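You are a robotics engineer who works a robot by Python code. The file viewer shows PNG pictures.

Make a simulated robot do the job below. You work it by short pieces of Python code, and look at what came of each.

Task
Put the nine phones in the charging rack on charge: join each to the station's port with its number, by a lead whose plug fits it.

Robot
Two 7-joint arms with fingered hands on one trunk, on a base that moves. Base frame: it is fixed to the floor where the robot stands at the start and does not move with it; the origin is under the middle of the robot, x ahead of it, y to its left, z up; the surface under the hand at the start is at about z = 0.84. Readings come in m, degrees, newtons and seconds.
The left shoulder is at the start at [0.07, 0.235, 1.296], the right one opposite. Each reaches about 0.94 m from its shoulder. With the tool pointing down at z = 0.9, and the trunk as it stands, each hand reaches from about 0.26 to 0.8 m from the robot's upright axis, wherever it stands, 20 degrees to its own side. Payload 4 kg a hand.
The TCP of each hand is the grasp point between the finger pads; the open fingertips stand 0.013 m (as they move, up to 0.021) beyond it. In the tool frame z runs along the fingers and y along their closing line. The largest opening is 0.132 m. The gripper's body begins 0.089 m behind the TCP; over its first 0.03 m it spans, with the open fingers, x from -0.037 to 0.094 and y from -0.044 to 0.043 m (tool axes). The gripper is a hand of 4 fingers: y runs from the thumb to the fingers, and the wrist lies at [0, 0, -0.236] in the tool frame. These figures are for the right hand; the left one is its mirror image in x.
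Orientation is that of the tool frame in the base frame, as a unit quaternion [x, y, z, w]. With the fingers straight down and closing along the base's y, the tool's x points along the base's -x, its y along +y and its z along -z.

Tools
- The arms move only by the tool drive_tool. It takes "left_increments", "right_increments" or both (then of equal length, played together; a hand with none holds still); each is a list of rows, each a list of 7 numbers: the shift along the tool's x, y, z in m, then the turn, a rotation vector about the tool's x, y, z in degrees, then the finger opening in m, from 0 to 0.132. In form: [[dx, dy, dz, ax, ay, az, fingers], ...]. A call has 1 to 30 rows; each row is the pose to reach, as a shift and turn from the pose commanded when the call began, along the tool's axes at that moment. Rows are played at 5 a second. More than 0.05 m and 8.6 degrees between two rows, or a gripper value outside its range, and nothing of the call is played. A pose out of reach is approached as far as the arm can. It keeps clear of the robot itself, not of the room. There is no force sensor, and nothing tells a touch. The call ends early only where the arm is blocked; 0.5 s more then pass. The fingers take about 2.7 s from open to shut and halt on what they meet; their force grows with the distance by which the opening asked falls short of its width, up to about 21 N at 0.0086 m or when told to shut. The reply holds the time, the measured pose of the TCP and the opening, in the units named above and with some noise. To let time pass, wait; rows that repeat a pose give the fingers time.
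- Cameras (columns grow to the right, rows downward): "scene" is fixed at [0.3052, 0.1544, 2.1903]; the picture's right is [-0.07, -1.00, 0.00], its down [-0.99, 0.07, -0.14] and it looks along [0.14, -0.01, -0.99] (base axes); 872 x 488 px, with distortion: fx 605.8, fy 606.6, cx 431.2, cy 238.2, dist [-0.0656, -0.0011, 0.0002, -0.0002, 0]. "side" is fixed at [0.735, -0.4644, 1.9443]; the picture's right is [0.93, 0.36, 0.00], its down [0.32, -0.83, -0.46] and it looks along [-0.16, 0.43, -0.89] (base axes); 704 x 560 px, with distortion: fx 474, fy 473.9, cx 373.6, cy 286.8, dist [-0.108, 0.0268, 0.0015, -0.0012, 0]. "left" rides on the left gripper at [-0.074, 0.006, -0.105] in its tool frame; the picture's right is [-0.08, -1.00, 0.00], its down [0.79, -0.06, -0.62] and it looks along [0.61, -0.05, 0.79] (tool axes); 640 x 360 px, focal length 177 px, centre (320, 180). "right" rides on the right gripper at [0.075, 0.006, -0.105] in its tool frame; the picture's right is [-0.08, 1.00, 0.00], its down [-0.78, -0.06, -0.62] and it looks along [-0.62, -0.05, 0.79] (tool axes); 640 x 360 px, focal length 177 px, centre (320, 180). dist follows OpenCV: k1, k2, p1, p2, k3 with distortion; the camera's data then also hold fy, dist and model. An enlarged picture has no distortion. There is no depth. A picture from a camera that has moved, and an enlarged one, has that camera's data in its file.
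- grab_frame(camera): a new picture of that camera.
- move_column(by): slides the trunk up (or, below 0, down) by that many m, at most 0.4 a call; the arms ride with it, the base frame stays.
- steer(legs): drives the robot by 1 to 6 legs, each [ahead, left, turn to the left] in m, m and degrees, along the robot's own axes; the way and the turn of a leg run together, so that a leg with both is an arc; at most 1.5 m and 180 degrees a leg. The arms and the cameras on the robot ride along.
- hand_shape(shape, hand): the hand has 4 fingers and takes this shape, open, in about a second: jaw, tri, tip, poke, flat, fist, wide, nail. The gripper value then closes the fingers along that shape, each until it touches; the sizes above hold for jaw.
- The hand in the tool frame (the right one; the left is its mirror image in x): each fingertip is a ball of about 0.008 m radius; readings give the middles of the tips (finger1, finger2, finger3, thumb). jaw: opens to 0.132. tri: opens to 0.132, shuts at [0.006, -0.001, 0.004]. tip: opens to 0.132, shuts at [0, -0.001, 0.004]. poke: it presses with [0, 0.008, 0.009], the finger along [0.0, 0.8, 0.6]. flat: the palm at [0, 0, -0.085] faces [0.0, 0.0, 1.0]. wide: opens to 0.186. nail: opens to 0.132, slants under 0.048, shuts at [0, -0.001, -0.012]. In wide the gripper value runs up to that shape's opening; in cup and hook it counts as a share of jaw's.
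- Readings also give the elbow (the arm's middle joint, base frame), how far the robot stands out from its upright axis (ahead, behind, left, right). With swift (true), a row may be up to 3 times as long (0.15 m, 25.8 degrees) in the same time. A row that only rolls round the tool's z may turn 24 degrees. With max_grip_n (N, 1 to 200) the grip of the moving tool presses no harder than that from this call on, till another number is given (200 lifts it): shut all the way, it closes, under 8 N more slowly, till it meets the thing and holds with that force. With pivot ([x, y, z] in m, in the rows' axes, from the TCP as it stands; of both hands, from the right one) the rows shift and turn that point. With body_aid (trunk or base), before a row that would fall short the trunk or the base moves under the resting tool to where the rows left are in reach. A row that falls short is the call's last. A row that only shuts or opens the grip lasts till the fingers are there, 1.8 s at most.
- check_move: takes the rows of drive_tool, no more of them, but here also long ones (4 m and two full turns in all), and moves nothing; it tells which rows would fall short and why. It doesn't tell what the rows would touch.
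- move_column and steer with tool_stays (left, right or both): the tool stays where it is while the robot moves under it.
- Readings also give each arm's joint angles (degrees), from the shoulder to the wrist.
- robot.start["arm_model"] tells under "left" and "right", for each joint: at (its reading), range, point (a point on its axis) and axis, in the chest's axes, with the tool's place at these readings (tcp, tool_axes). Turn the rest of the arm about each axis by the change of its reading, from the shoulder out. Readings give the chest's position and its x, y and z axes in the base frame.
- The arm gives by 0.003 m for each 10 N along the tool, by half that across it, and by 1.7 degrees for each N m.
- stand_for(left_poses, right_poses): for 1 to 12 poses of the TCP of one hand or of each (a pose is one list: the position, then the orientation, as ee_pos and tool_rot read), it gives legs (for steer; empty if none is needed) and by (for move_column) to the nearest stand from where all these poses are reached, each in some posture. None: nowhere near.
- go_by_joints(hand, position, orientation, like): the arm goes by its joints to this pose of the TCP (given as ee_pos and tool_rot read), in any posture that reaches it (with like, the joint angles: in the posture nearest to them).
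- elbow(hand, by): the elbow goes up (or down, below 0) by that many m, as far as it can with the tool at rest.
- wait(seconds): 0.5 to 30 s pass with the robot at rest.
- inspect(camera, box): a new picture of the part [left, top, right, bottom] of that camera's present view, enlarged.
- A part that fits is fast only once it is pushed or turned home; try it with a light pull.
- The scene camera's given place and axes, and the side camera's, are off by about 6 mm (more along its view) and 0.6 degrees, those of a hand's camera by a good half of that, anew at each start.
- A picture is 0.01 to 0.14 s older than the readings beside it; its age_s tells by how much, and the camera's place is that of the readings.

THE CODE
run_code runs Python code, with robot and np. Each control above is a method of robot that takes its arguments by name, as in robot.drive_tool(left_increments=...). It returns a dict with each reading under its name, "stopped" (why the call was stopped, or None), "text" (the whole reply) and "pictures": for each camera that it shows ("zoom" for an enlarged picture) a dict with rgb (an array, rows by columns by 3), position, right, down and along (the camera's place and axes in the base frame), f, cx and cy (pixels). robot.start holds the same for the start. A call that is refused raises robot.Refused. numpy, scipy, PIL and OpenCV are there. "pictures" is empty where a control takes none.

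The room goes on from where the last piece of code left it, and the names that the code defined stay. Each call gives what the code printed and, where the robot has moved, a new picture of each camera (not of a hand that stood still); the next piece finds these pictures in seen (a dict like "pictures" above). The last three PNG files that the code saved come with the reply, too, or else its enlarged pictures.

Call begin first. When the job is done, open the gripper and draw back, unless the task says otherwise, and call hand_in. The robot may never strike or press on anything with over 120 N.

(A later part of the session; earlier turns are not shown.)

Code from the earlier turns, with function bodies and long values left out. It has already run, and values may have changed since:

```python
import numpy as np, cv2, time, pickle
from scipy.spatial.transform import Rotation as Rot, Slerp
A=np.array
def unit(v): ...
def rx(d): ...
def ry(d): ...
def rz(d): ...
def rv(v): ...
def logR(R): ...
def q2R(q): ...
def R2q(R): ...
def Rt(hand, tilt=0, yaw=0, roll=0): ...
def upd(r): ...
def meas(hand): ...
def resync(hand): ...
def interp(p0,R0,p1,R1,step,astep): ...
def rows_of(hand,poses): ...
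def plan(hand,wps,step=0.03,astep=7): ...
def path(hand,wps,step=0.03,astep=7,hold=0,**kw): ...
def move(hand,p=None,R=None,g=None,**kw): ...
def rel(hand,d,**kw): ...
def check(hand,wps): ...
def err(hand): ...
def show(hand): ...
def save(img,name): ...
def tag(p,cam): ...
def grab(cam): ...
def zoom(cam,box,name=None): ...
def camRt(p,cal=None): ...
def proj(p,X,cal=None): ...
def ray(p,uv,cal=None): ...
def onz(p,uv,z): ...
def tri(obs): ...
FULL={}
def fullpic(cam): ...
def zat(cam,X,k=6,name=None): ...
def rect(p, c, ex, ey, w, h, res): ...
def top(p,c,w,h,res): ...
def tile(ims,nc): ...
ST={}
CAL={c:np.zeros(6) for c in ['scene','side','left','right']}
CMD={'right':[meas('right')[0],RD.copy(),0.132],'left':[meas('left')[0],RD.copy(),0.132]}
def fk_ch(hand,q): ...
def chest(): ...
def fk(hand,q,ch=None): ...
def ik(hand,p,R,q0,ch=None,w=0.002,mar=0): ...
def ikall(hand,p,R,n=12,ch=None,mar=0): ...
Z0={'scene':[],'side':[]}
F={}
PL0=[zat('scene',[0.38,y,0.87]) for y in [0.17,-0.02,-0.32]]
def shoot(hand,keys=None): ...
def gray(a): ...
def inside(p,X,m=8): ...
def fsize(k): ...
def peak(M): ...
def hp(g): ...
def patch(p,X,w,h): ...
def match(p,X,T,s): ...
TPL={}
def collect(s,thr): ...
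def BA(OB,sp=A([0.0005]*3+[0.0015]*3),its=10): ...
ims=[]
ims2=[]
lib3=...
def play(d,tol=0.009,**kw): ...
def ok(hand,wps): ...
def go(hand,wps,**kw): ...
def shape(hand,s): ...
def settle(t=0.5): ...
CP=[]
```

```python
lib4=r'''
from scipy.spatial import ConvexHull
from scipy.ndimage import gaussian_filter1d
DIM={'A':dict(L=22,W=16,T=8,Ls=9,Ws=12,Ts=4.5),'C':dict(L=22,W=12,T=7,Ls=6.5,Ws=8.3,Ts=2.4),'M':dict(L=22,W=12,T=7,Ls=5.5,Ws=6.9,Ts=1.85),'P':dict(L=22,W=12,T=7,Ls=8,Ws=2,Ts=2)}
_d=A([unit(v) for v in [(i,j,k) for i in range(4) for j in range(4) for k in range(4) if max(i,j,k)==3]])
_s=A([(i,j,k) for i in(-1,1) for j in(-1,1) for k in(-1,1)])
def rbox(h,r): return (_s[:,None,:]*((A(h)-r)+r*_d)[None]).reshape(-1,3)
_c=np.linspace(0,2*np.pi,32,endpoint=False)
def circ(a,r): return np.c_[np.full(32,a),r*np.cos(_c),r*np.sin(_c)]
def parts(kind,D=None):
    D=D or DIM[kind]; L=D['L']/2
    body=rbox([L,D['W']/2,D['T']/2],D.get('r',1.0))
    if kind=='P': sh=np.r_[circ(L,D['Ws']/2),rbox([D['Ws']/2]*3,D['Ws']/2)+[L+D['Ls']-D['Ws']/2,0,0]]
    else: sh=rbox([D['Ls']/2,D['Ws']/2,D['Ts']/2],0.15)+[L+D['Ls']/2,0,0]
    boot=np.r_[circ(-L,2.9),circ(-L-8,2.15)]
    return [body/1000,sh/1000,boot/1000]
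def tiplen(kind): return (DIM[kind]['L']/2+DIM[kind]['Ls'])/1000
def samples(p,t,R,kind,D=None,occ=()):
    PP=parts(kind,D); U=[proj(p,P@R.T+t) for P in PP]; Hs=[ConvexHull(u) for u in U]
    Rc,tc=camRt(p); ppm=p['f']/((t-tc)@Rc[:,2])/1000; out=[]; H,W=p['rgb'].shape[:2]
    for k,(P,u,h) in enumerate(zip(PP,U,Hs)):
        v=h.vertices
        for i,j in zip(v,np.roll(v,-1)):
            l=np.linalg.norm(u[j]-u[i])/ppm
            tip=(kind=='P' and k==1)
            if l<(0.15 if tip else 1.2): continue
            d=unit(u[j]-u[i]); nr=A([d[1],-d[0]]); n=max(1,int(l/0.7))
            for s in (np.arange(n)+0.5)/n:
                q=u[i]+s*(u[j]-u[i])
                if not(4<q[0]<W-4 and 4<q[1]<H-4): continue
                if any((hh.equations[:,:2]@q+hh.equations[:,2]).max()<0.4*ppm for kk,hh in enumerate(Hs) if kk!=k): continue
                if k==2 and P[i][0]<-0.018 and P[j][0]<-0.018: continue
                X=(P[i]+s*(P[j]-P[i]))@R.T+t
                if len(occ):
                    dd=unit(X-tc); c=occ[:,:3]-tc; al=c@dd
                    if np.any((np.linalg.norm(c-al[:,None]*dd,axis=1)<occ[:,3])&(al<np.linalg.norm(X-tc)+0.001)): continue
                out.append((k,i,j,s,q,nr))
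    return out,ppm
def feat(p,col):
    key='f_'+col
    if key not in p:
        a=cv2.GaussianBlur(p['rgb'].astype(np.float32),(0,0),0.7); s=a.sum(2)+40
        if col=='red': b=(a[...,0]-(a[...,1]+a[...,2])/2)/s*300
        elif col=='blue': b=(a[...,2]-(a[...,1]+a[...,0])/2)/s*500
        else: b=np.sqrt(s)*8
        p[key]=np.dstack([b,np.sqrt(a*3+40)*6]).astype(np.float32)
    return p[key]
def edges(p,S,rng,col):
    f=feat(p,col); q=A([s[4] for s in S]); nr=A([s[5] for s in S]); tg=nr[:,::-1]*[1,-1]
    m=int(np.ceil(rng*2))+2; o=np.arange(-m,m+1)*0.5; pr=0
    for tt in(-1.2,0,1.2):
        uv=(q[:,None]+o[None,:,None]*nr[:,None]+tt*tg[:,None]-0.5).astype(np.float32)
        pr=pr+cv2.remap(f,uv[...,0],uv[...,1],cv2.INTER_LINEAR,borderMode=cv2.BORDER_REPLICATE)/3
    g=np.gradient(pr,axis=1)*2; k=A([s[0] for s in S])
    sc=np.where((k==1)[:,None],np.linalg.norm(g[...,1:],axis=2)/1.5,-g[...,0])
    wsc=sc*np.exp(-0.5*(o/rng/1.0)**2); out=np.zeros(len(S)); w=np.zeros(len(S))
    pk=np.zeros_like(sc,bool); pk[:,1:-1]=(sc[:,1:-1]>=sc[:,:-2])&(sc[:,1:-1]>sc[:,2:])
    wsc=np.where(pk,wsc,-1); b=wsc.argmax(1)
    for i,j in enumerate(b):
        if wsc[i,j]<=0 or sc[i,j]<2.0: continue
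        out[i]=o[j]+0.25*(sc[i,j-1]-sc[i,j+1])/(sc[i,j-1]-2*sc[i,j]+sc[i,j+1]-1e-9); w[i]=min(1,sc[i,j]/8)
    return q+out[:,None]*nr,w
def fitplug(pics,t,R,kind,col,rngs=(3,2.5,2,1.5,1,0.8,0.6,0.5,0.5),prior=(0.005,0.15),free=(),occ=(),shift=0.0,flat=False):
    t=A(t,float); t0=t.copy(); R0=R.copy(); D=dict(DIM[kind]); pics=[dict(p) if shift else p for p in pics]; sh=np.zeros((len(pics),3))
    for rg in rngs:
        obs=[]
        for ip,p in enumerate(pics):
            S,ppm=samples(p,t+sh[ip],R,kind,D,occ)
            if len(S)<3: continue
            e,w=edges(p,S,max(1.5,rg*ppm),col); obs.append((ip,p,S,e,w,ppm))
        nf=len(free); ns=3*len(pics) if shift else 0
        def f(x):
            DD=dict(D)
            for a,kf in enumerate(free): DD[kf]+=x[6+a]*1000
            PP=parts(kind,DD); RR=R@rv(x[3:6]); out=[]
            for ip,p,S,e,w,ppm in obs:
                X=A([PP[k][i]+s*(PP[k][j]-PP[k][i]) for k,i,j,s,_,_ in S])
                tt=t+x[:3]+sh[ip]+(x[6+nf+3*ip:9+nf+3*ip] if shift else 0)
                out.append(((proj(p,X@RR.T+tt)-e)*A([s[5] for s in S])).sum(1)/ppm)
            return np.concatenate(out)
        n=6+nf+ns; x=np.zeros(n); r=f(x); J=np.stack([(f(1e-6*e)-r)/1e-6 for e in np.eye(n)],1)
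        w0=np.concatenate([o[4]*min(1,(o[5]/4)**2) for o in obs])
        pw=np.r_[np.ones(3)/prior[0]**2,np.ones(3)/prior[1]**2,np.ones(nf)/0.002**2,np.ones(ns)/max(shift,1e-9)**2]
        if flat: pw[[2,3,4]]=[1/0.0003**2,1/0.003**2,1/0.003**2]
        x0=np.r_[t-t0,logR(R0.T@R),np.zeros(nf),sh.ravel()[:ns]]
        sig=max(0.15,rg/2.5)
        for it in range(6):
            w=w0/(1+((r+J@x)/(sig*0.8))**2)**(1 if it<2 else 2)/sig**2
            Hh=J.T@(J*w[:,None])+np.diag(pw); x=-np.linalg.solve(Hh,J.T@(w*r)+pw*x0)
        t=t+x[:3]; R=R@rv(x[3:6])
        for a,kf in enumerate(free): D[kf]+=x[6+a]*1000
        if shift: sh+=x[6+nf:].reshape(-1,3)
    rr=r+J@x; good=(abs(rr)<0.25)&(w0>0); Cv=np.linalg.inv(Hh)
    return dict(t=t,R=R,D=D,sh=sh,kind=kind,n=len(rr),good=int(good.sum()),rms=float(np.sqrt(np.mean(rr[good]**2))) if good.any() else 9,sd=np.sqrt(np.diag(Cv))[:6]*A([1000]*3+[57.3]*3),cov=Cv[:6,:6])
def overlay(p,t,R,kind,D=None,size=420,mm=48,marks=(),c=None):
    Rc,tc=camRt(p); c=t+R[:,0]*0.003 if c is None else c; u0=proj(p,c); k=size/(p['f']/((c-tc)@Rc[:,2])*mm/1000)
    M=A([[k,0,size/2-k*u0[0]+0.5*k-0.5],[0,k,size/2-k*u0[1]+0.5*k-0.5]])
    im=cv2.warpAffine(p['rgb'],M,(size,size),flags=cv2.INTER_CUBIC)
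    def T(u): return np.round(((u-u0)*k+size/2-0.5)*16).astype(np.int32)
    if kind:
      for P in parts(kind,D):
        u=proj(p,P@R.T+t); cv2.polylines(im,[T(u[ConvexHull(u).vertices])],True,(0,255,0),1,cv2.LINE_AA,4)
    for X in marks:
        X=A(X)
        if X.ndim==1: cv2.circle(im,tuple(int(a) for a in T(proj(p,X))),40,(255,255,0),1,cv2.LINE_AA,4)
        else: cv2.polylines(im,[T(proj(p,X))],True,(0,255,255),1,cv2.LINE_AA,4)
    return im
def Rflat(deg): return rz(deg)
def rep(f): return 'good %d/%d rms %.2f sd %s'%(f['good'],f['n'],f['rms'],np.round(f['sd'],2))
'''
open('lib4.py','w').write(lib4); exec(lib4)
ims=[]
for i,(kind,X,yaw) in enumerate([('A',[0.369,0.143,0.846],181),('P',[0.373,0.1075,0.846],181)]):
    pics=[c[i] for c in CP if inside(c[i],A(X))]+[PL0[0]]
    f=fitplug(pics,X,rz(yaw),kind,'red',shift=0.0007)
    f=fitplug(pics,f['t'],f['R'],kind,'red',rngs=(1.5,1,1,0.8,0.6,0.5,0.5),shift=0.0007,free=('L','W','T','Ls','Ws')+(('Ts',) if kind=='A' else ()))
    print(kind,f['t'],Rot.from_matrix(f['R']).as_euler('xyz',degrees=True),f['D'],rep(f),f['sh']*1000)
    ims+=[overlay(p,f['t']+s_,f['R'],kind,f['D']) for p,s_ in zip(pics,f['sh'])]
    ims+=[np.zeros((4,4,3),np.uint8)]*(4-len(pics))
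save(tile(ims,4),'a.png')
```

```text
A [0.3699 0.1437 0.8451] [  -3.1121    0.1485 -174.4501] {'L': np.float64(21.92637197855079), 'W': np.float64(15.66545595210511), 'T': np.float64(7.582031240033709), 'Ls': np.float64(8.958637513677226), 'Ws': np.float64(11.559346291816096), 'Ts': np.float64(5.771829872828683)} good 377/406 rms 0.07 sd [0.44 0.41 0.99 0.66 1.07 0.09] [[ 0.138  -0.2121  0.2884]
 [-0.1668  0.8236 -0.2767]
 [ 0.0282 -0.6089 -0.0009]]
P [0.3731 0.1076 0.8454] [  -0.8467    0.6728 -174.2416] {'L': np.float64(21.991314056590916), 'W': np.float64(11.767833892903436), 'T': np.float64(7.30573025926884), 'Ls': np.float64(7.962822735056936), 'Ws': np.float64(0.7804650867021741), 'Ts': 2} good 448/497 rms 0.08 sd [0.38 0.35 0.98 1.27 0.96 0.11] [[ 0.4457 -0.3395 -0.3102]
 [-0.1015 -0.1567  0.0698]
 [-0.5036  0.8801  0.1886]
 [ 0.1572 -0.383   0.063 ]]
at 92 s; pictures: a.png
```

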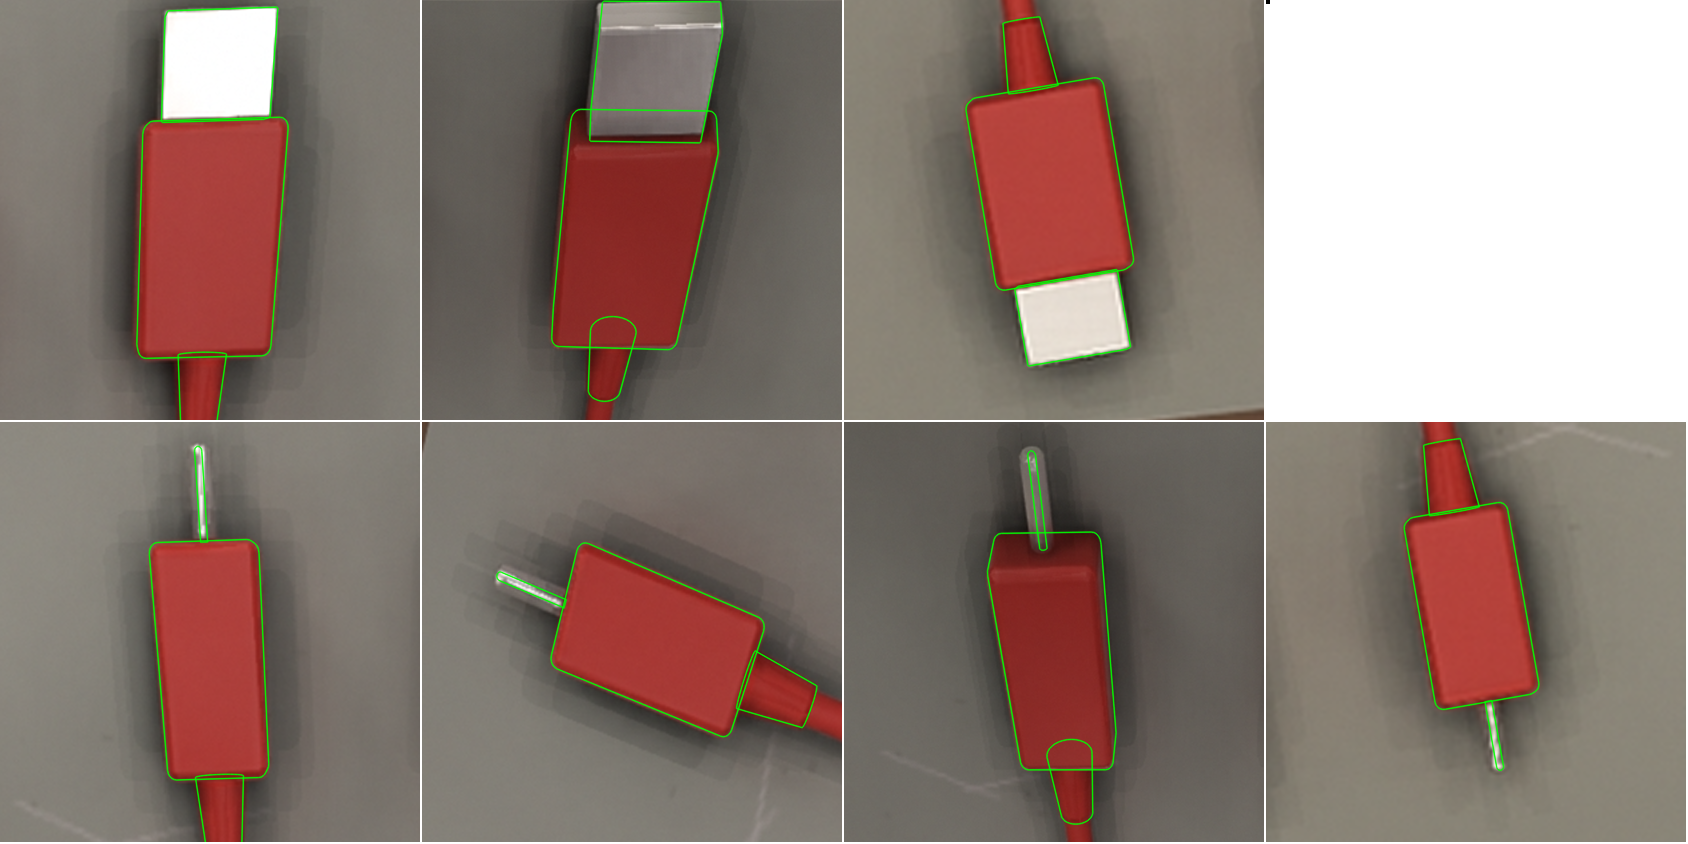

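```python
DIM['A'].update(W=15.8,T=7.8); 
for k in 'CMP': DIM[k].update(W=11.8,T=7.2)
go('left',[([0.42,0.2,1.0],Rt('left'))])
for p in [[0.27,0.30,0.95],[0.29,0.25,0.93],[0.31,0.2,0.92]]:
    if ok('left',[(p,Rt('left',-5))]):
        move('left',p,Rt('left',-5)); break
show('left')
print(ST['r']['stands out'],ST['r']['trunk travel left (down, up)'])
# wall and table edges
print(onz(FULL['scene'],(500,305),0.84),onz(FULL['scene'],(200,104),0.84),onz(FULL['scene'],(700,51),0.84),onz(FULL['scene'],(52,117),0.84),onz(FULL['scene'],(55,350),0.84))
```

```text
left left hand would fall short: row 1 (row 1: joint 4, 5 at its end (1 is at the shoulder); short by 0.045 m and 1.0 degrees; the last pose is in reach with the trunk moved by 0.05 m; with body_aid the robot looks for a place from which the rows are in reach)
left pos [0.2911, 0.2498, 0.9278] err [ 1.1 -0.2 -2.2] [-0.    0.39 -0.11] gap 0.1315 q [93.9, 61.8, -108.0, 144.7, -80.5, -5.8, 81.6] elb [0.2625, 0.5269, 1.295]
[0.576, 0.288, 0.592, 0.572] [-0.775, 0.165]
[0.337  0.0035 0.84  ] [0.8521 0.6611 0.84  ] [ 0.8994 -0.5292  0.84  ] [0.8521 1.0221 0.84  ] [0.3056 1.0058 0.84  ]
at 96 s; pictures: scene, left, side
```

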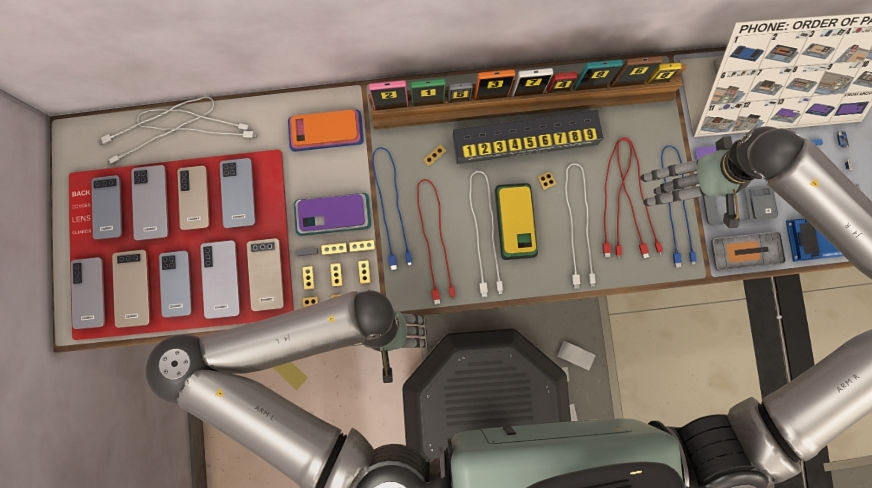

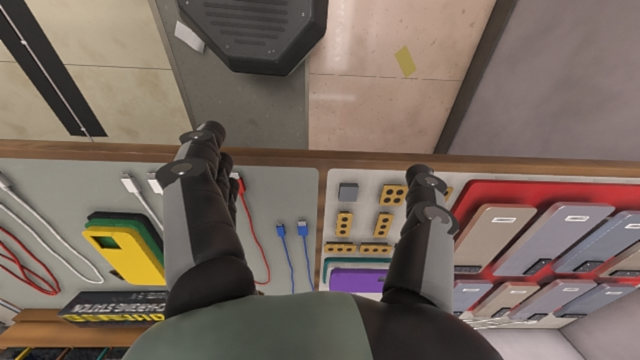

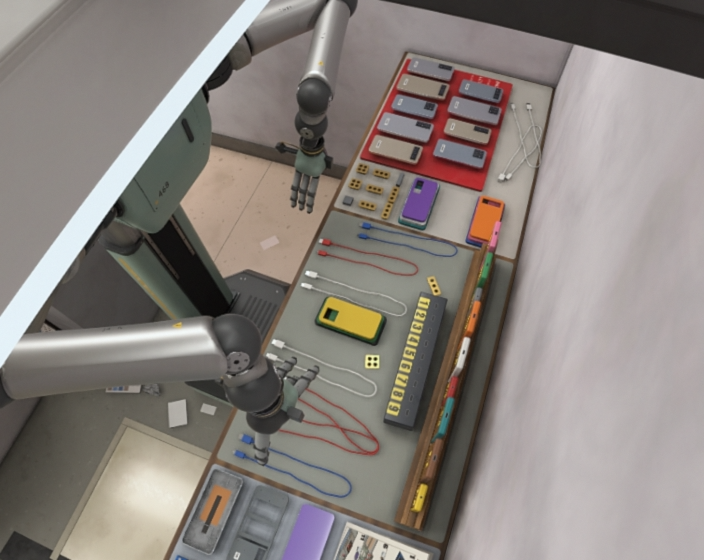

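```python
lib5=r'''
BETA=20
def Rplug(psi,gam,pit=0): return rz(psi)@ry(pit)@rx(-gam)
def R_left(Rp):
    a,w,n=Rp.T; return np.c_[-a,np.cross(n,a),-n]
def R_right(Rp,beta=None):
    b=np.radians(BETA if beta is None else beta); a,w,n=Rp.T; x=np.cross(a,n)
    return np.c_[np.cos(b)*x+np.sin(b)*a,-n,np.cos(b)*a-np.sin(b)*x]
def Rsock(k):
    n=rz(4.02 if k[0]=='s' else 1.88)@A([1.,0,0]); a=A([0,0,-1.]); return np.c_[a,np.cross(n,a),n]
def iktrack(hand,poses,q0,ch):
    out=[]; q=A(q0,float)
    for p,R in poses:
        q,e=ik(hand,A(p,float),R,q,ch,mar=4); out.append((q.round(),round(e,2),fk(hand,q,ch)[2][3].round(2)))
    return out
'''
open('lib5.py','w').write(lib5); exec(lib5)
c0,C0=chest(); ch=(c0+[0.10,0,0],C0)
qR=[115,25,-118,90,-60,10,50]; qL=[110,25,-122,110,-60,5,70]
for psi,gam in [(50,45),(50,20),(70,30),(35,30),(90,30),(70,50)]:
    Rp=Rplug(psi,gam); H=A([0.55,0.05,1.0])
    print(psi,gam,'L',iktrack('left',[(H,R_left(Rp))],qL,ch)[0],'R',iktrack('right',[(H,R_right(Rp))],qR,ch)[0])
for k in ['st1','st5','st9','ph1','ph2','ph3','ph4','ph8']:
    print(k,iktrack('right',[(F[k]+[0,0,0.02],R_right(Rsock(k)))],qR,ch)[0])
for p in [[0.445,0.233,0.845],[0.365,0.14,0.845],[0.37,0.03,0.845],[0.37,-0.17,0.845]]:
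    print(p,iktrack('left',[(p,Rt('left'))],qL,ch)[0])
```

```text
50 45 L (array([ 39.,  41., -44., 140., -80., -46., -65.]), np.float64(0.07), array([0.36, 0.45, 1.09])) R (array([ 101.,  -11., -143.,  132.,  -80., -104.,   -9.]), np.float64(6.06), array([ 0.5 , -0.15,  1.33]))
50 20 L (array([ 121.,   25., -125.,  129.,  -47.,   -8.,  -32.]), np.float64(0.0), array([0.46, 0.36, 1.44])) R (array([  77.,   44., -130.,  120.,   35.,   -2., -140.]), np.float64(0.01), array([ 0.42, -0.46,  1.21]))
70 30 L (array([ 119.,   19., -123.,  136.,  -55.,  -26.,   -0.]), np.float64(0.0), array([0.47, 0.32, 1.44])) R (array([  88.,   40., -135.,  110.,   27.,   19., -140.]), np.float64(0.0), array([ 0.45, -0.44,  1.26]))
35 30 L (array([ 117.,   37., -127.,  133.,  -36.,  -14.,  -58.]), np.float64(0.0), array([0.44, 0.43, 1.41])) R (array([  97.,   -8., -143.,  129.,  -80., -109.,    7.]), np.float64(2.86), array([ 0.51, -0.17,  1.31]))
90 30 L (array([ 120.,    7., -121.,  132.,  -66.,  -20.,   31.]), np.float64(0.0), array([0.48, 0.25, 1.45])) R (array([ 36.,  23., -35.,  83., -80.,  27., 168.]), np.float64(0.78), array([ 0.38, -0.36,  1.04]))
70 50 L (array([ 100.,   18., -117.,  140.,  -80.,  -59.,   16.]), np.float64(1.16), array([0.51, 0.31, 1.34])) R (array([ 14.,  23., -19., 112., -67.,  -2., 168.]), np.float64(0.01), array([ 0.28, -0.37,  0.98]))
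st1 (array([ 102.,    2., -134.,   71.,  -30.,   30.,  -12.]), np.float64(0.0), array([ 0.51, -0.23,  1.34]))
st5 (array([ 105.,   18., -138.,   78.,  -30.,   32.,  -23.]), np.float64(0.0), array([ 0.5 , -0.32,  1.35]))
st9 (array([ 106.,   29., -143.,   75.,  -31.,   38.,  -37.]), np.float64(0.0), array([ 0.48, -0.39,  1.35]))
ph1 (array([ 103.,  -18., -143.,   32.,  -29.,   61.,   -5.]), np.float64(0.01), array([ 0.49, -0.11,  1.34]))
ph2 (array([ 105.,  -19., -139.,   39.,  -21.,   51.,    6.]), np.float64(2.71), array([ 0.49, -0.1 ,  1.35]))
ph3 (array([ 113.,    1., -143.,   56.,  -26.,   54.,  -10.]), np.float64(0.0), array([ 0.5 , -0.23,  1.4 ]))
ph4 (array([ 109.,   16., -143.,   58.,  -34.,   52.,  -30.]), np.float64(0.0), array([ 0.5 , -0.31,  1.38]))
ph8 (array([  98.,   24., -143.,   26.,  -59.,   66.,  -74.]), np.float64(1.07), array([ 0.49, -0.36,  1.31]))
[0.445, 0.233, 0.845] (array([ 101.,   45., -136.,  130.,  -55.,  -17.,   77.]), np.float64(0.0), array([0.43, 0.46, 1.32]))
[0.365, 0.14, 0.845] (array([  94.,   24., -131.,  139.,  -59.,  -25.,  107.]), np.float64(0.0), array([0.5 , 0.35, 1.3 ]))
[0.37, 0.03, 0.845] (array([  92.,    4., -122.,  128.,  -63.,  -17.,  119.]), np.float64(0.0), array([0.52, 0.23, 1.29]))
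[0.37, -0.17, 0.845] (array([  76.,  -19., -104.,   93.,  -80.,  -14.,  112.]), np.float64(0.3), array([0.48, 0.09, 1.21]))
at 96 s; pictures: none, as the robot has not moved
```

```python
go('left',[([0.42,0.28,1.06],Rt('left'))]); shape('left','tip')
go('right',[([0.54,-0.25,1.08],Rt('right'))])
lib6=r'''
def base(): return A(ST['r']['robot x, y, heading'])
def base_to(x,y,**kw):
    b=base(); d=rz(-b[2])@A([x-b[0],y-b[1],0])
    r=upd(robot.steer(legs=[[float(d[0]),float(d[1]),float(-b[2]) if abs(b[2])>1.0 else 0.0]],**kw))
    if r['stopped']: print('STEER STOPPED',r['stopped'])
    settle()
    for h in CMD: resync(h)
    print('base',base(),ST['r']['stands out'])
def locate(p,keys=None,s=0.004,thr=0.65):
    out={}
    for k in (keys or F):
        if inside(p,F[k],15) and unit(camRt(p)[1]-F[k])[2]>0.25:
            Y,c=match(p,F[k],TPL[k],s)
            if c>thr: out[k]=(Y,c)
    return out
def zhand(hand,X,k=6,name=None):
    p=ST.get('full_'+hand); pp,RR=meas(hand)
    if p is None: p=ST['full_'+hand]=grab(hand)
    p0,R0=p['tcp']; u,v=proj(p,R0@(RR.T@(A(X)-pp))+p0); w,h=640/k/2,360/k/2
    u=np.clip(u,w,640-w); v=np.clip(v,h,360-h)
    return zoom(hand,[u-w,v-h,u+w,v+h],name)
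'''
open('lib6.py','w').write(lib6); exec(lib6)
base_to(0.10,0.10)
show('left');show('right')
for h in ['right','left']:
    p=zhand(h,F['st5'],3)
    print(h,{k:np.round((v[0]-F[k])*1000,1) for k,v in locate(p,s=0.008).items()})
```

```text
base [ 0.1016  0.1006 -0.1   ] [0.596, 0.288, 0.588, 0.503]
left pos [0.5233, 0.3855, 1.0593] err [0. 0. 0.] [0. 0. 0.] gap 0.1315 q [129.2, 56.4, -122.6, 128.3, -78.2, 16.7, 67.6] elb [0.3521, 0.6124, 1.4188]
right pos [0.644, -0.147, 1.0807] err [0. 0. 0.] [0. 0. 0.] gap 0.1317 q [128.5, 36.0, -129.6, 101.8, -69.7, 26.7, 59.8] elb [0.4166, -0.3188, 1.4632]
right {'st1': array([-0.2, -0.8,  0. ]), 'st9': array([-0.1,  0.3,  0. ]), 'lc': array([-0.2, -1. ,  0. ]), 'st2': array([-0.2, -0.7,  0. ]), 'st3': array([-0.2, -0.5,  0. ]), 'st4': array([-0.2, -0.4,  0. ]), 'st5': array([-0.2, -0.3,  0. ]), 'st6': array([-0.1, -0.1,  0. ]), 'st7': array([-0.1,  0. ,  0. ]), 'st8': array([-0.1,  0.1,  0. ])}
left {'la': array([0.4, 0.4, 0. ]), 'lc': array([0.3, 0.4, 0. ])}
at 102 s; pictures: scene, right, left, side, 281_zoom.png, 283_zoom.png
```

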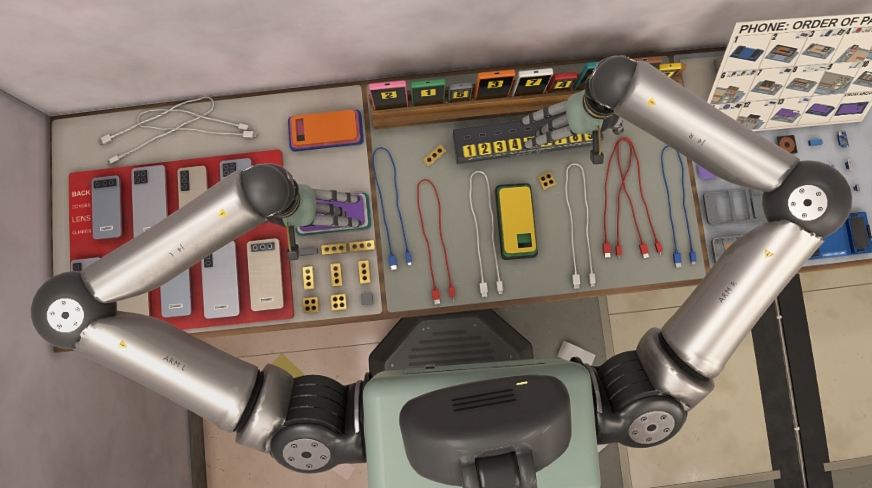

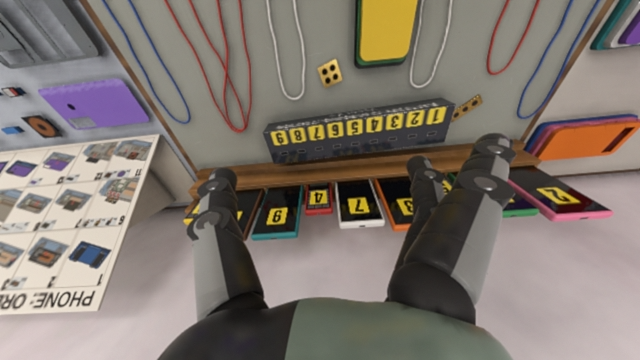

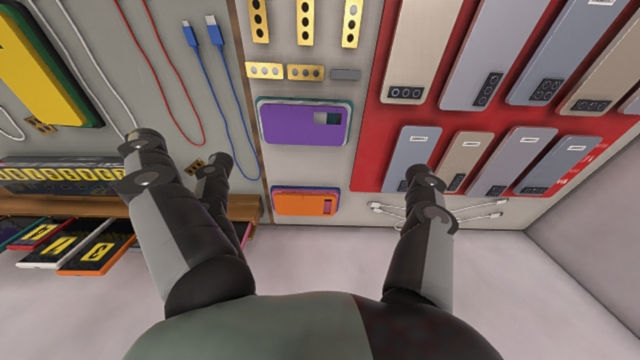

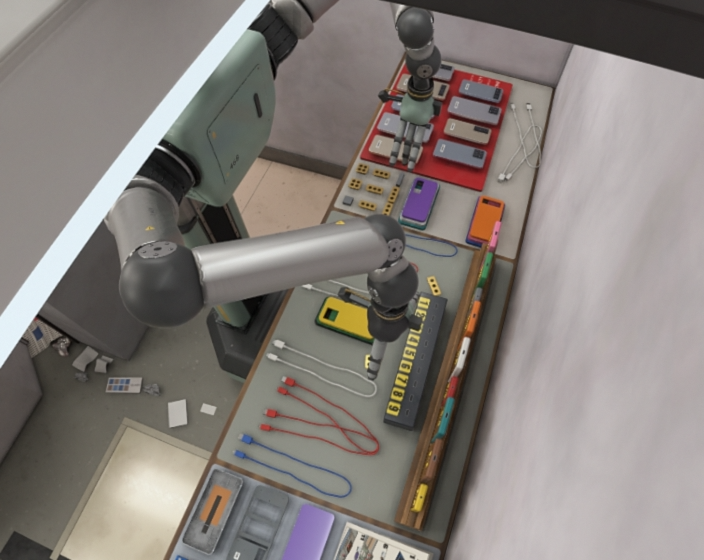

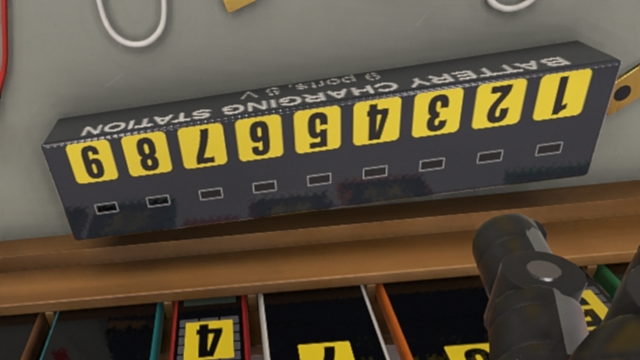

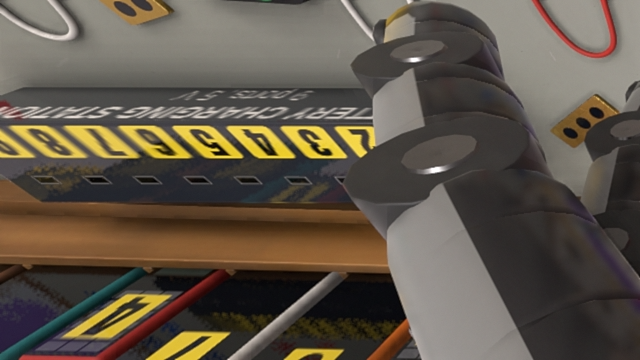

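```python
Rp=Rplug(62,30); H=A([0.58,0.20,1.02])
RL=R_left(Rp); RR=R_right(Rp)
wl=[([0.56,0.25,1.03],Rt('left',0,-60)),(H,RL)]
wr=[([0.58,-0.08,1.06],Rt('right',0,90)),([0.56,-0.02,1.04],Rt('right',35,150,0)@np.eye(3)),(H-RR[:,2]*0.12,RR)]
print(np.round(RR,2)); 
for nm,w in [('direct',[wr[0],wr[2]]),('direct2',[wr[2]])]:
    print(nm,check('right',w))
print(check('left',wl))
```

```text
[[ 0.88  0.44  0.18]
 [-0.08 -0.23  0.97]
 [ 0.47 -0.87 -0.17]]
direct right hand would fall short: row 2 (row 2: joint 5, 7 at its end (1 is at the shoulder); short by 0.011 m and 16.0 degrees; another posture of the arm reaches the last pose; with body_aid the robot looks for a place from which the rows are in reach)
right fingertips at the last pose, as now bent (base frame): [[0.621, 0.045, 0.965], [0.591, 0.07, 0.977], [0.581, 0.049, 0.944], [0.525, 0.103, 1.107]]
direct2 right hand would fall short: row 1 (row 1: joint 5, 7 at its end (1 is at the shoulder); short by 0.029 m and 20.0 degrees; another posture of the arm reaches the last pose; with body_aid the robot looks for a place from which the rows are in reach)
right fingertips at the last pose, as now bent (base frame): [[0.621, 0.045, 0.965], [0.591, 0.07, 0.977], [0.581, 0.049, 0.944], [0.525, 0.103, 1.107]]
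every row is in reach
left fingertips at the last pose, as now bent (base frame): [[0.507, 0.264, 0.979], [0.526, 0.228, 0.979], [0.486, 0.223, 0.979], [0.64, 0.167, 1.054]]
at 102 s; pictures: scene, side
```

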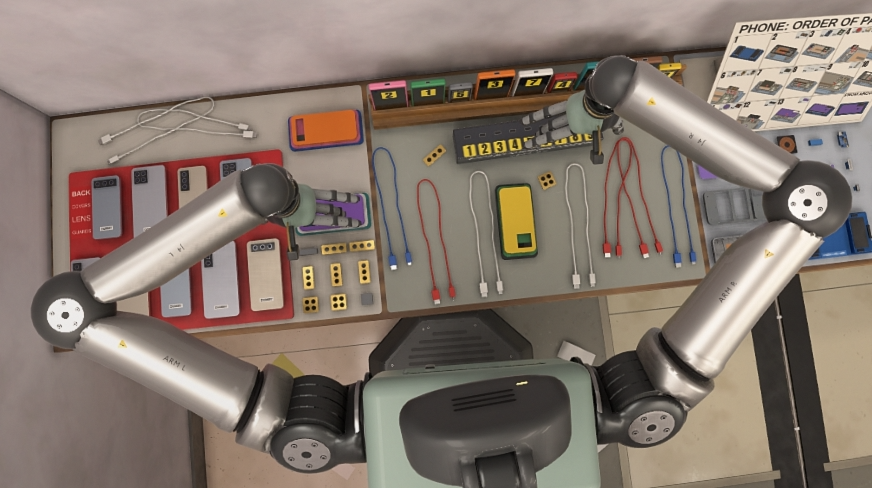

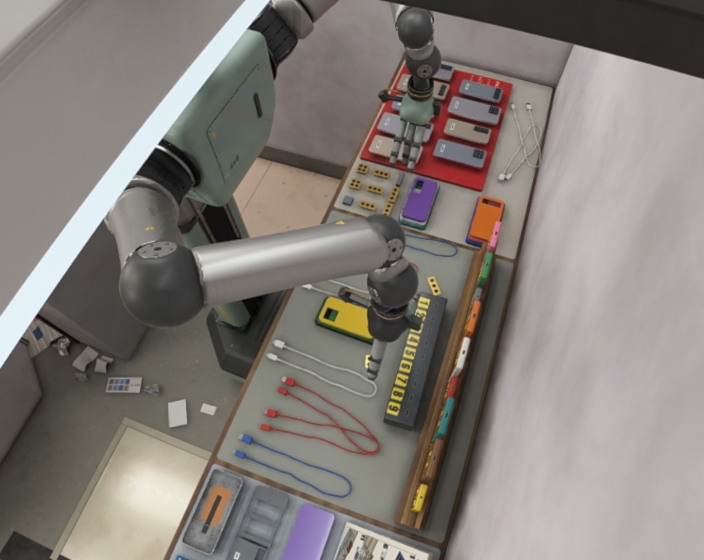

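```python
ch=chest()
for psi,pit,gam,beta in [(80,30,30,20),(90,25,35,20),(70,35,35,20),(60,40,40,20),(90,35,45,20),(100,20,30,20),(75,45,45,20)]:
    Rp=Rplug(psi,gam,pit); H=A([0.56,0.18,1.02]); RL=R_left(Rp); RR=R_right(Rp,beta)
    a=iktrack('left',[(H,RL)],qL,ch)[0]; b=iktrack('right',[(H-RR[:,2]*0.1,RR),(H,RR)],[105,15,-130,90,-30,35,-60],ch)
    print(psi,pit,gam,'L',a[0],a[1],'R',b[0][0],b[0][1],b[1][0],b[1][1])
    print('   ',check('right',[([0.58,-0.05,1.06],Rt('right',0,90)),(H-RR[:,2]*0.1,RR),(H,RR)]).split('\n')[0][:110],'|',check('left',[([0.54,0.25,1.03],Rt('left',0,-60)),(H,RL)]).split('\n')[0][:110])
```

```text
80 30 30 L [ 110.   53. -123.  138.  -32.  -23.  -20.] 0.0 R [ 118.   39. -134.  111.   -7.   35. -121.] 0.0 [ 108.   28. -131.  108.   -4.   24. -120.] 0.0
    right hand would fall short: row 2, 3 (row 2: joint 5, 7 at its end (1 is at the shoulder); short by 0.022 m a | every row is in reach
90 25 35 L [ 69.  44. -71. 140. -80. -42.   2.] 0.77 R [ 116.   34. -138.  102.    1.   46. -131.] 0.0 [ 108.   25. -135.  102.    3.   34. -130.] 0.0
    right hand would fall short: row 2, 3 (row 2: joint 5, 7 at its end (1 is at the shoulder); short by 0.012 m a | every row is in reach
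70 35 35 L [ 107.   60. -125.  136.  -21.  -15.  -38.] 0.0 R [ 123.   40. -132.  119.  -14.   23. -115.] 0.0 [ 111.   28. -130.  114.  -10.   12. -114.] 0.0
    right hand would fall short: row 2, 3 (row 2: joint 5, 7 at its end (1 is at the shoulder); short by 0.031 m a | every row is in reach
60 40 40 L [ 104.   64. -127.  132.  -13.   -4.  -49.] 0.0 R [ 127.   37. -129.  125.  -21.   14. -104.] 0.0 [ 114.   25. -128.  118.  -17.    4. -105.] 0.0
    right hand would fall short: row 2, 3 (row 2: joint 5, 7 at its end (1 is at the shoulder); short by 0.04 m an | every row is in reach
90 35 45 L [  9.  23. -13. 140. -80. -58. -47.] 2.26 R [ 125.   26. -139.  105.   -7.   43. -133.] 0.0 [ 116.   18. -137.  104.   -4.   31. -133.] 0.0
    right hand would fall short: row 2, 3 (row 2: joint 5, 7 at its end (1 is at the shoulder); short by 0.016 m a | left hand would fall short: row 2 (row 2: joint 4, 5 at its end (1 is at the shoulder); short by 0.02 m and 16
100 20 30 L [ 116.   27. -120.  140.  -60.  -33.   32.] 0.0 R [ 108.   29. -138.   88.   10.   61. -129.] 0.0 [ 103.   21. -136.   92.   10.   49. -129.] 0.0
    right hand would fall short: row 2, 3 (row 2: joint 3 at its end (1 is at the shoulder); short by 0.075 m and  | every row is in reach
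75 45 45 L [  94.   66. -127.  140.    1.  -26.  -49.] 0.01 R [ 130.   26. -132.  113.  -19.   32. -117.] 0.0 [ 119.   17. -132.  109.  -16.   21. -117.] 0.0
    right hand would fall short: row 2, 3 (row 2: joint 5, 7 at its end (1 is at the shoulder); short by 0.033 m a | every row is in reach
at 102 s; pictures: scene, side
```

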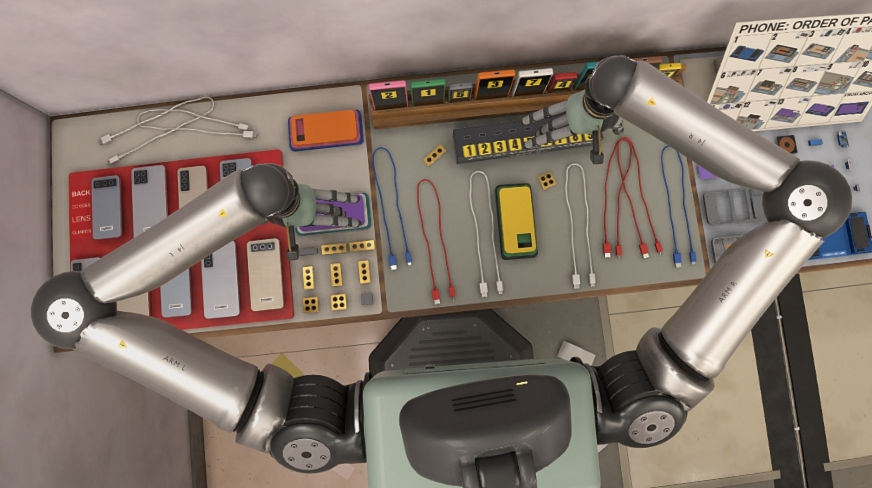

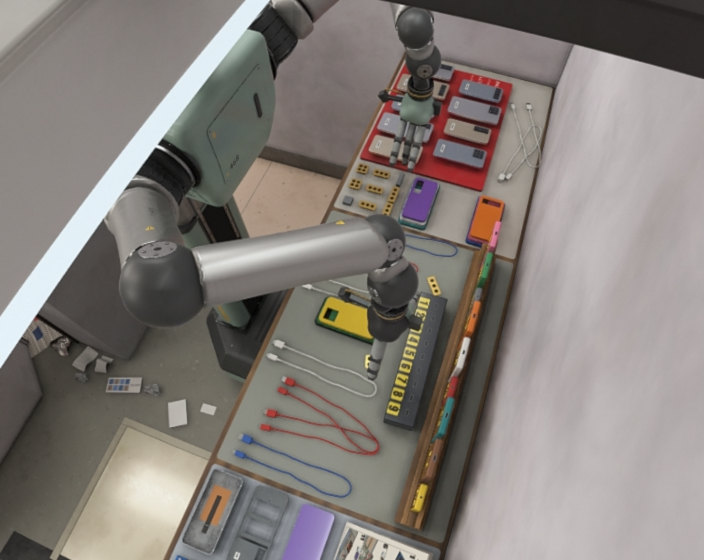

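```python
RINS=R_right(Rsock('st1'))
go('right',[([0.58,-0.02,1.08],RINS)]); show('right')
for psi,pit,gam,beta in [(80,30,30,20),(70,35,35,20),(60,40,40,20),(75,45,45,20)]:
    Rp=Rplug(psi,gam,pit); H=A([0.56,0.18,1.02]); RL=R_left(Rp); RR=R_right(Rp,beta)
    print(psi,pit,gam,np.degrees(np.linalg.norm(logR(RINS.T@RR))),check('right',[(H-RR[:,2]*0.1,RR),(H,RR)]).split('\n')[0][:130])
```

```text
right pos [0.5804, -0.0215, 1.0814] err [ 0.4 -1.5  1.4] [-0.04  0.07 -0.22] gap 0.1317 q [126.8, 42.6, -123.5, 117.5, -51.1, 26.6, -15.4] elb [0.4019, -0.3466, 1.4434]
80 30 30 117.15996526444063 every row is in reach
70 35 35 111.28875989213675 every row is in reach
60 40 40 105.31823825820257 every row is in reach
75 45 45 121.35586410473036 every row is in reach
at 106 s; pictures: scene, right, side
```

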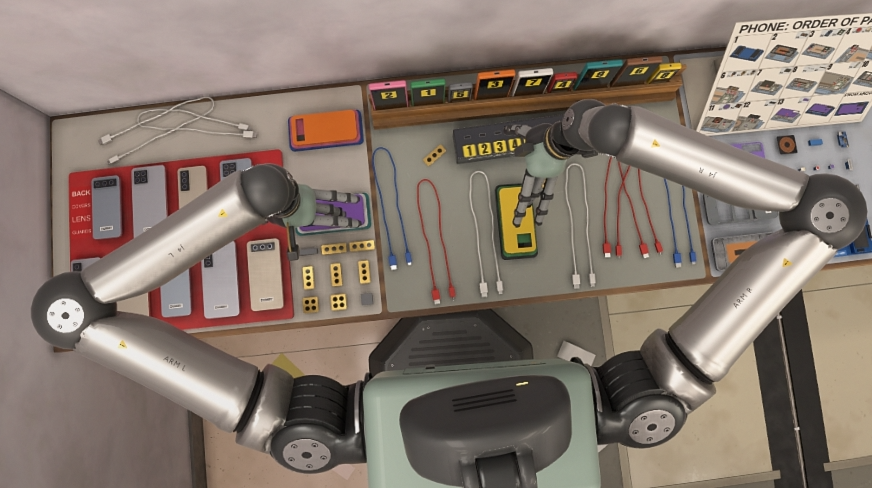

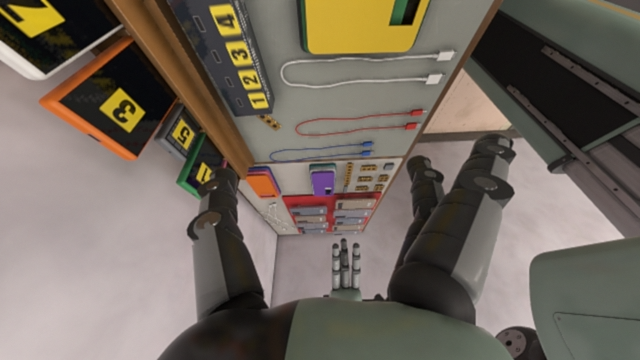

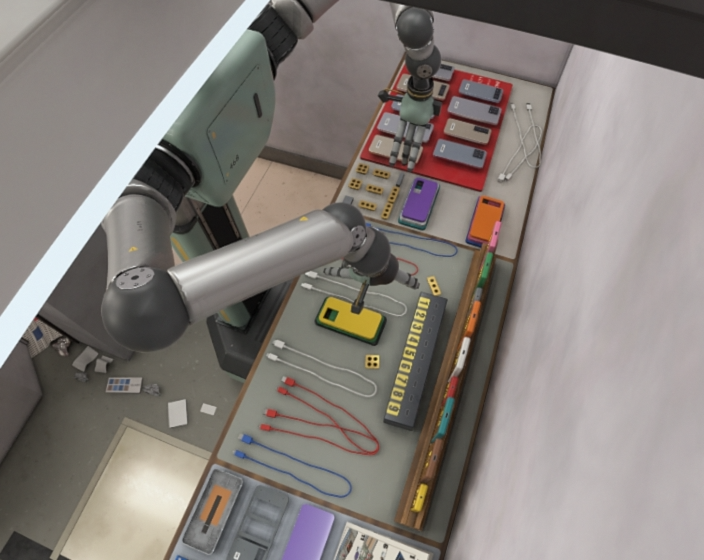

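```python
Rp=Rplug(75,35,30); H=A([0.56,0.18,1.02]); RL=R_left(Rp); RR=R_right(Rp)
move('right',g=0.024,hold=2); move('left',g=0.024,hold=2)
go('left',[([0.54,0.25,1.03],Rt('left',0,-60)),(H,RL)]); show('left')
go('right',[(H-RR[:,2]*0.12,RR),(H-RR[:,2]*0.05,RR)]); show('right')
a=zhand('right',H-RL[:,2]*0.02,2.5); b=zhand('left',H-RR[:,2]*0.06,2.5)
shape('left','nail'); move('left',g=0.024,hold=3)
c=zhand('right',H-RL[:,2]*0.02,2.5); d_=zat('scene',H,4)
save(tile([a['rgb'],b['rgb'],c['rgb'],cv2.resize(d_['rgb'],(640,360))],2),'a.png')
```

```text
left pos [0.5589, 0.1786, 1.019] err [-1.1 -1.4 -1. ] [ 0.29 -0.17  0.13] gap 0.0237 q [105.3, 58.1, -121.2, 140.3, -28.7, -26.2, -30.4] elb [0.3762, 0.619, 1.3378]
right pos [0.5636, 0.1435, 1.0546] err [-0.7  1.7  2.6] [0.21 0.03 0.05] gap 0.024 q [109.1, 38.3, -123.1, 115.8, -15.5, 19.9, -123.7] elb [0.4491, -0.327, 1.3742]
at 127 s; pictures: scene, right, left, side, a.png
```

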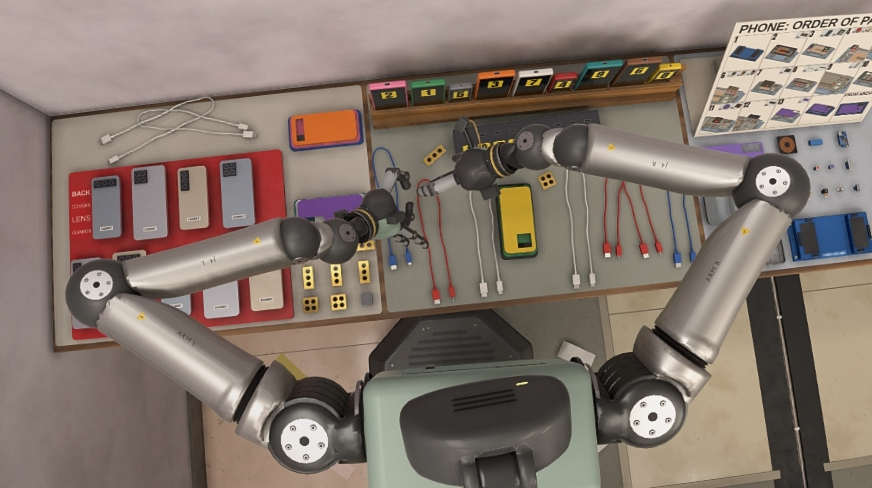

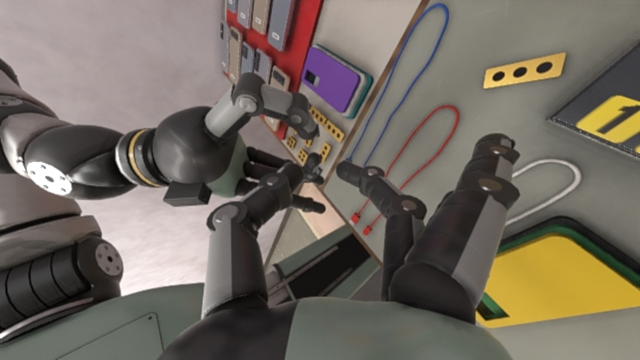

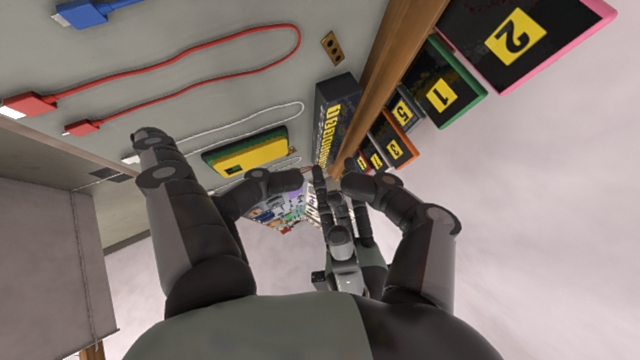

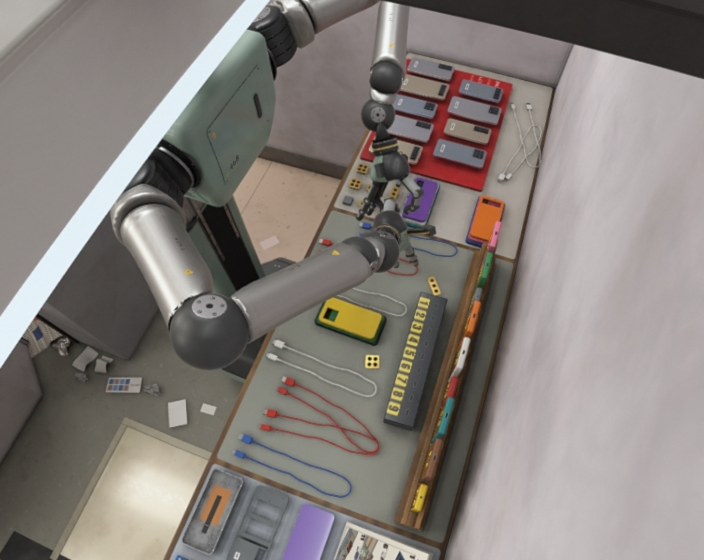

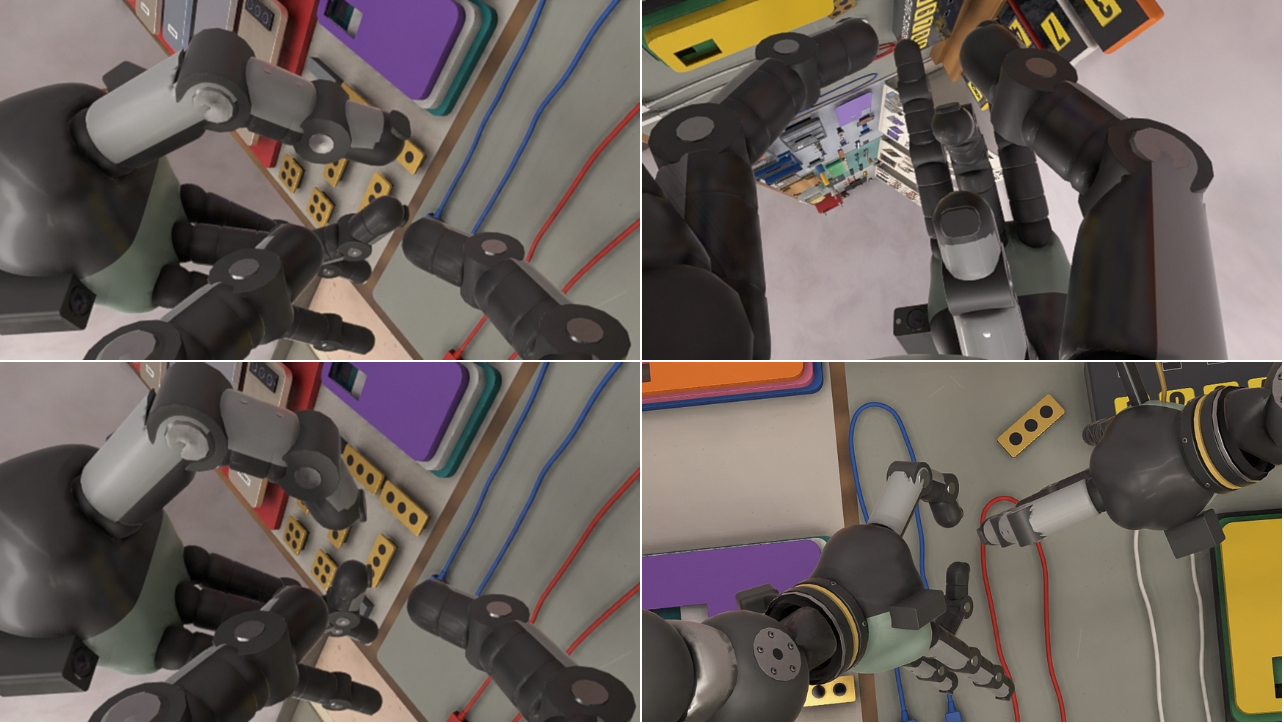

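```python
lib7=r'''
ZP=0.845
def occl(hand):
    r=ST['r']; p,R=meas(hand); T=A(r[hand+'_fingertips']); out=[]
    f,t=T[1],T[3]
    if r[hand+'_shape']=='nail': df,dt=A([0,1,-0.05]),A([0,-0.96,-0.28])
    else: df,dt=A([0,0.9,-0.43]),A([0,-0.65,-0.76])
    for s in np.arange(0,0.04,0.004):
        out.append(np.r_[p+R@(f+df*s),0.0088+s*0.08]); out.append(np.r_[p+R@(t+dt*s),0.0098+s*0.08])
    return A(out)
def yawof(R): return np.degrees(np.arctan2(R[1,0],R[0,0]))
def flatfit(pics,X,yaw,kind,col,occ=(),span=(0,)):
    best=None
    for dy in span:
        f=fitplug(pics,[X[0],X[1],X[2] if len(X)>2 else ZP],rz(yaw+dy),kind,col,flat=True,occ=occ)
        if best is None or f['good']>best['good']: best=f
    return best
def servo(hand,p,R=None,n=2,tol=0.0007):
    # drive until the measured pose is at p
    for i in range(n):
        e=A(p)-meas(hand)[0]
        if np.linalg.norm(e)<tol: break
        move(hand,CMD[hand][0]+e,R)
'''
open('lib7.py','w').write(lib7); exec(lib7)
go('right',[(H-RR[:,2]*0.14,RR),([0.56,-0.08,1.08],RR)])
shape('left','tip'); move('left',g=0.019,hold=2)
go('left',[([0.52,0.2,1.0],Rt('left',0,-50)),([0.452,0.198,0.91],Rt('left',0,4))]); settle(); show('left')
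pl=zhand('left',[0.452,0.215,ZP],3)
fs=flatfit([pl],[0.454,0.198],184,'M','blue',occ=occl('left')); fa=flatfit([pl],[0.4505,0.233],185,'A','blue',occ=occl('left'))
for f in(fs,fa): print(f['t'],yawof(f['R']),rep(f))
save(tile([pl['rgb'],overlay(pl,fs['t'],fs['R'],'M',size=360),overlay(pl,fa['t'],fa['R'],'A',size=360)],3),'a.png')
```

```text
left pos [0.4521, 0.1967, 0.9091] err [ 0.1 -1.3 -0.9] [ 0.34  0.01 -0.1 ] gap 0.0183 q [101.0, 22.4, -118.4, 130.0, -65.1, -7.2, 107.5] elb [0.4998, 0.4446, 1.346]
[0.4566 0.1979 0.845 ] -173.08222780319917 good 95/97 rms 0.12 sd [0.14 0.05 0.29 0.17 0.17 0.23]
[0.4534 0.2339 0.8449] -173.1986224032649 good 85/123 rms 0.10 sd [0.12 0.1  0.29 0.17 0.17 0.24]
at 138 s; pictures: scene, right, left, side, a.png
```

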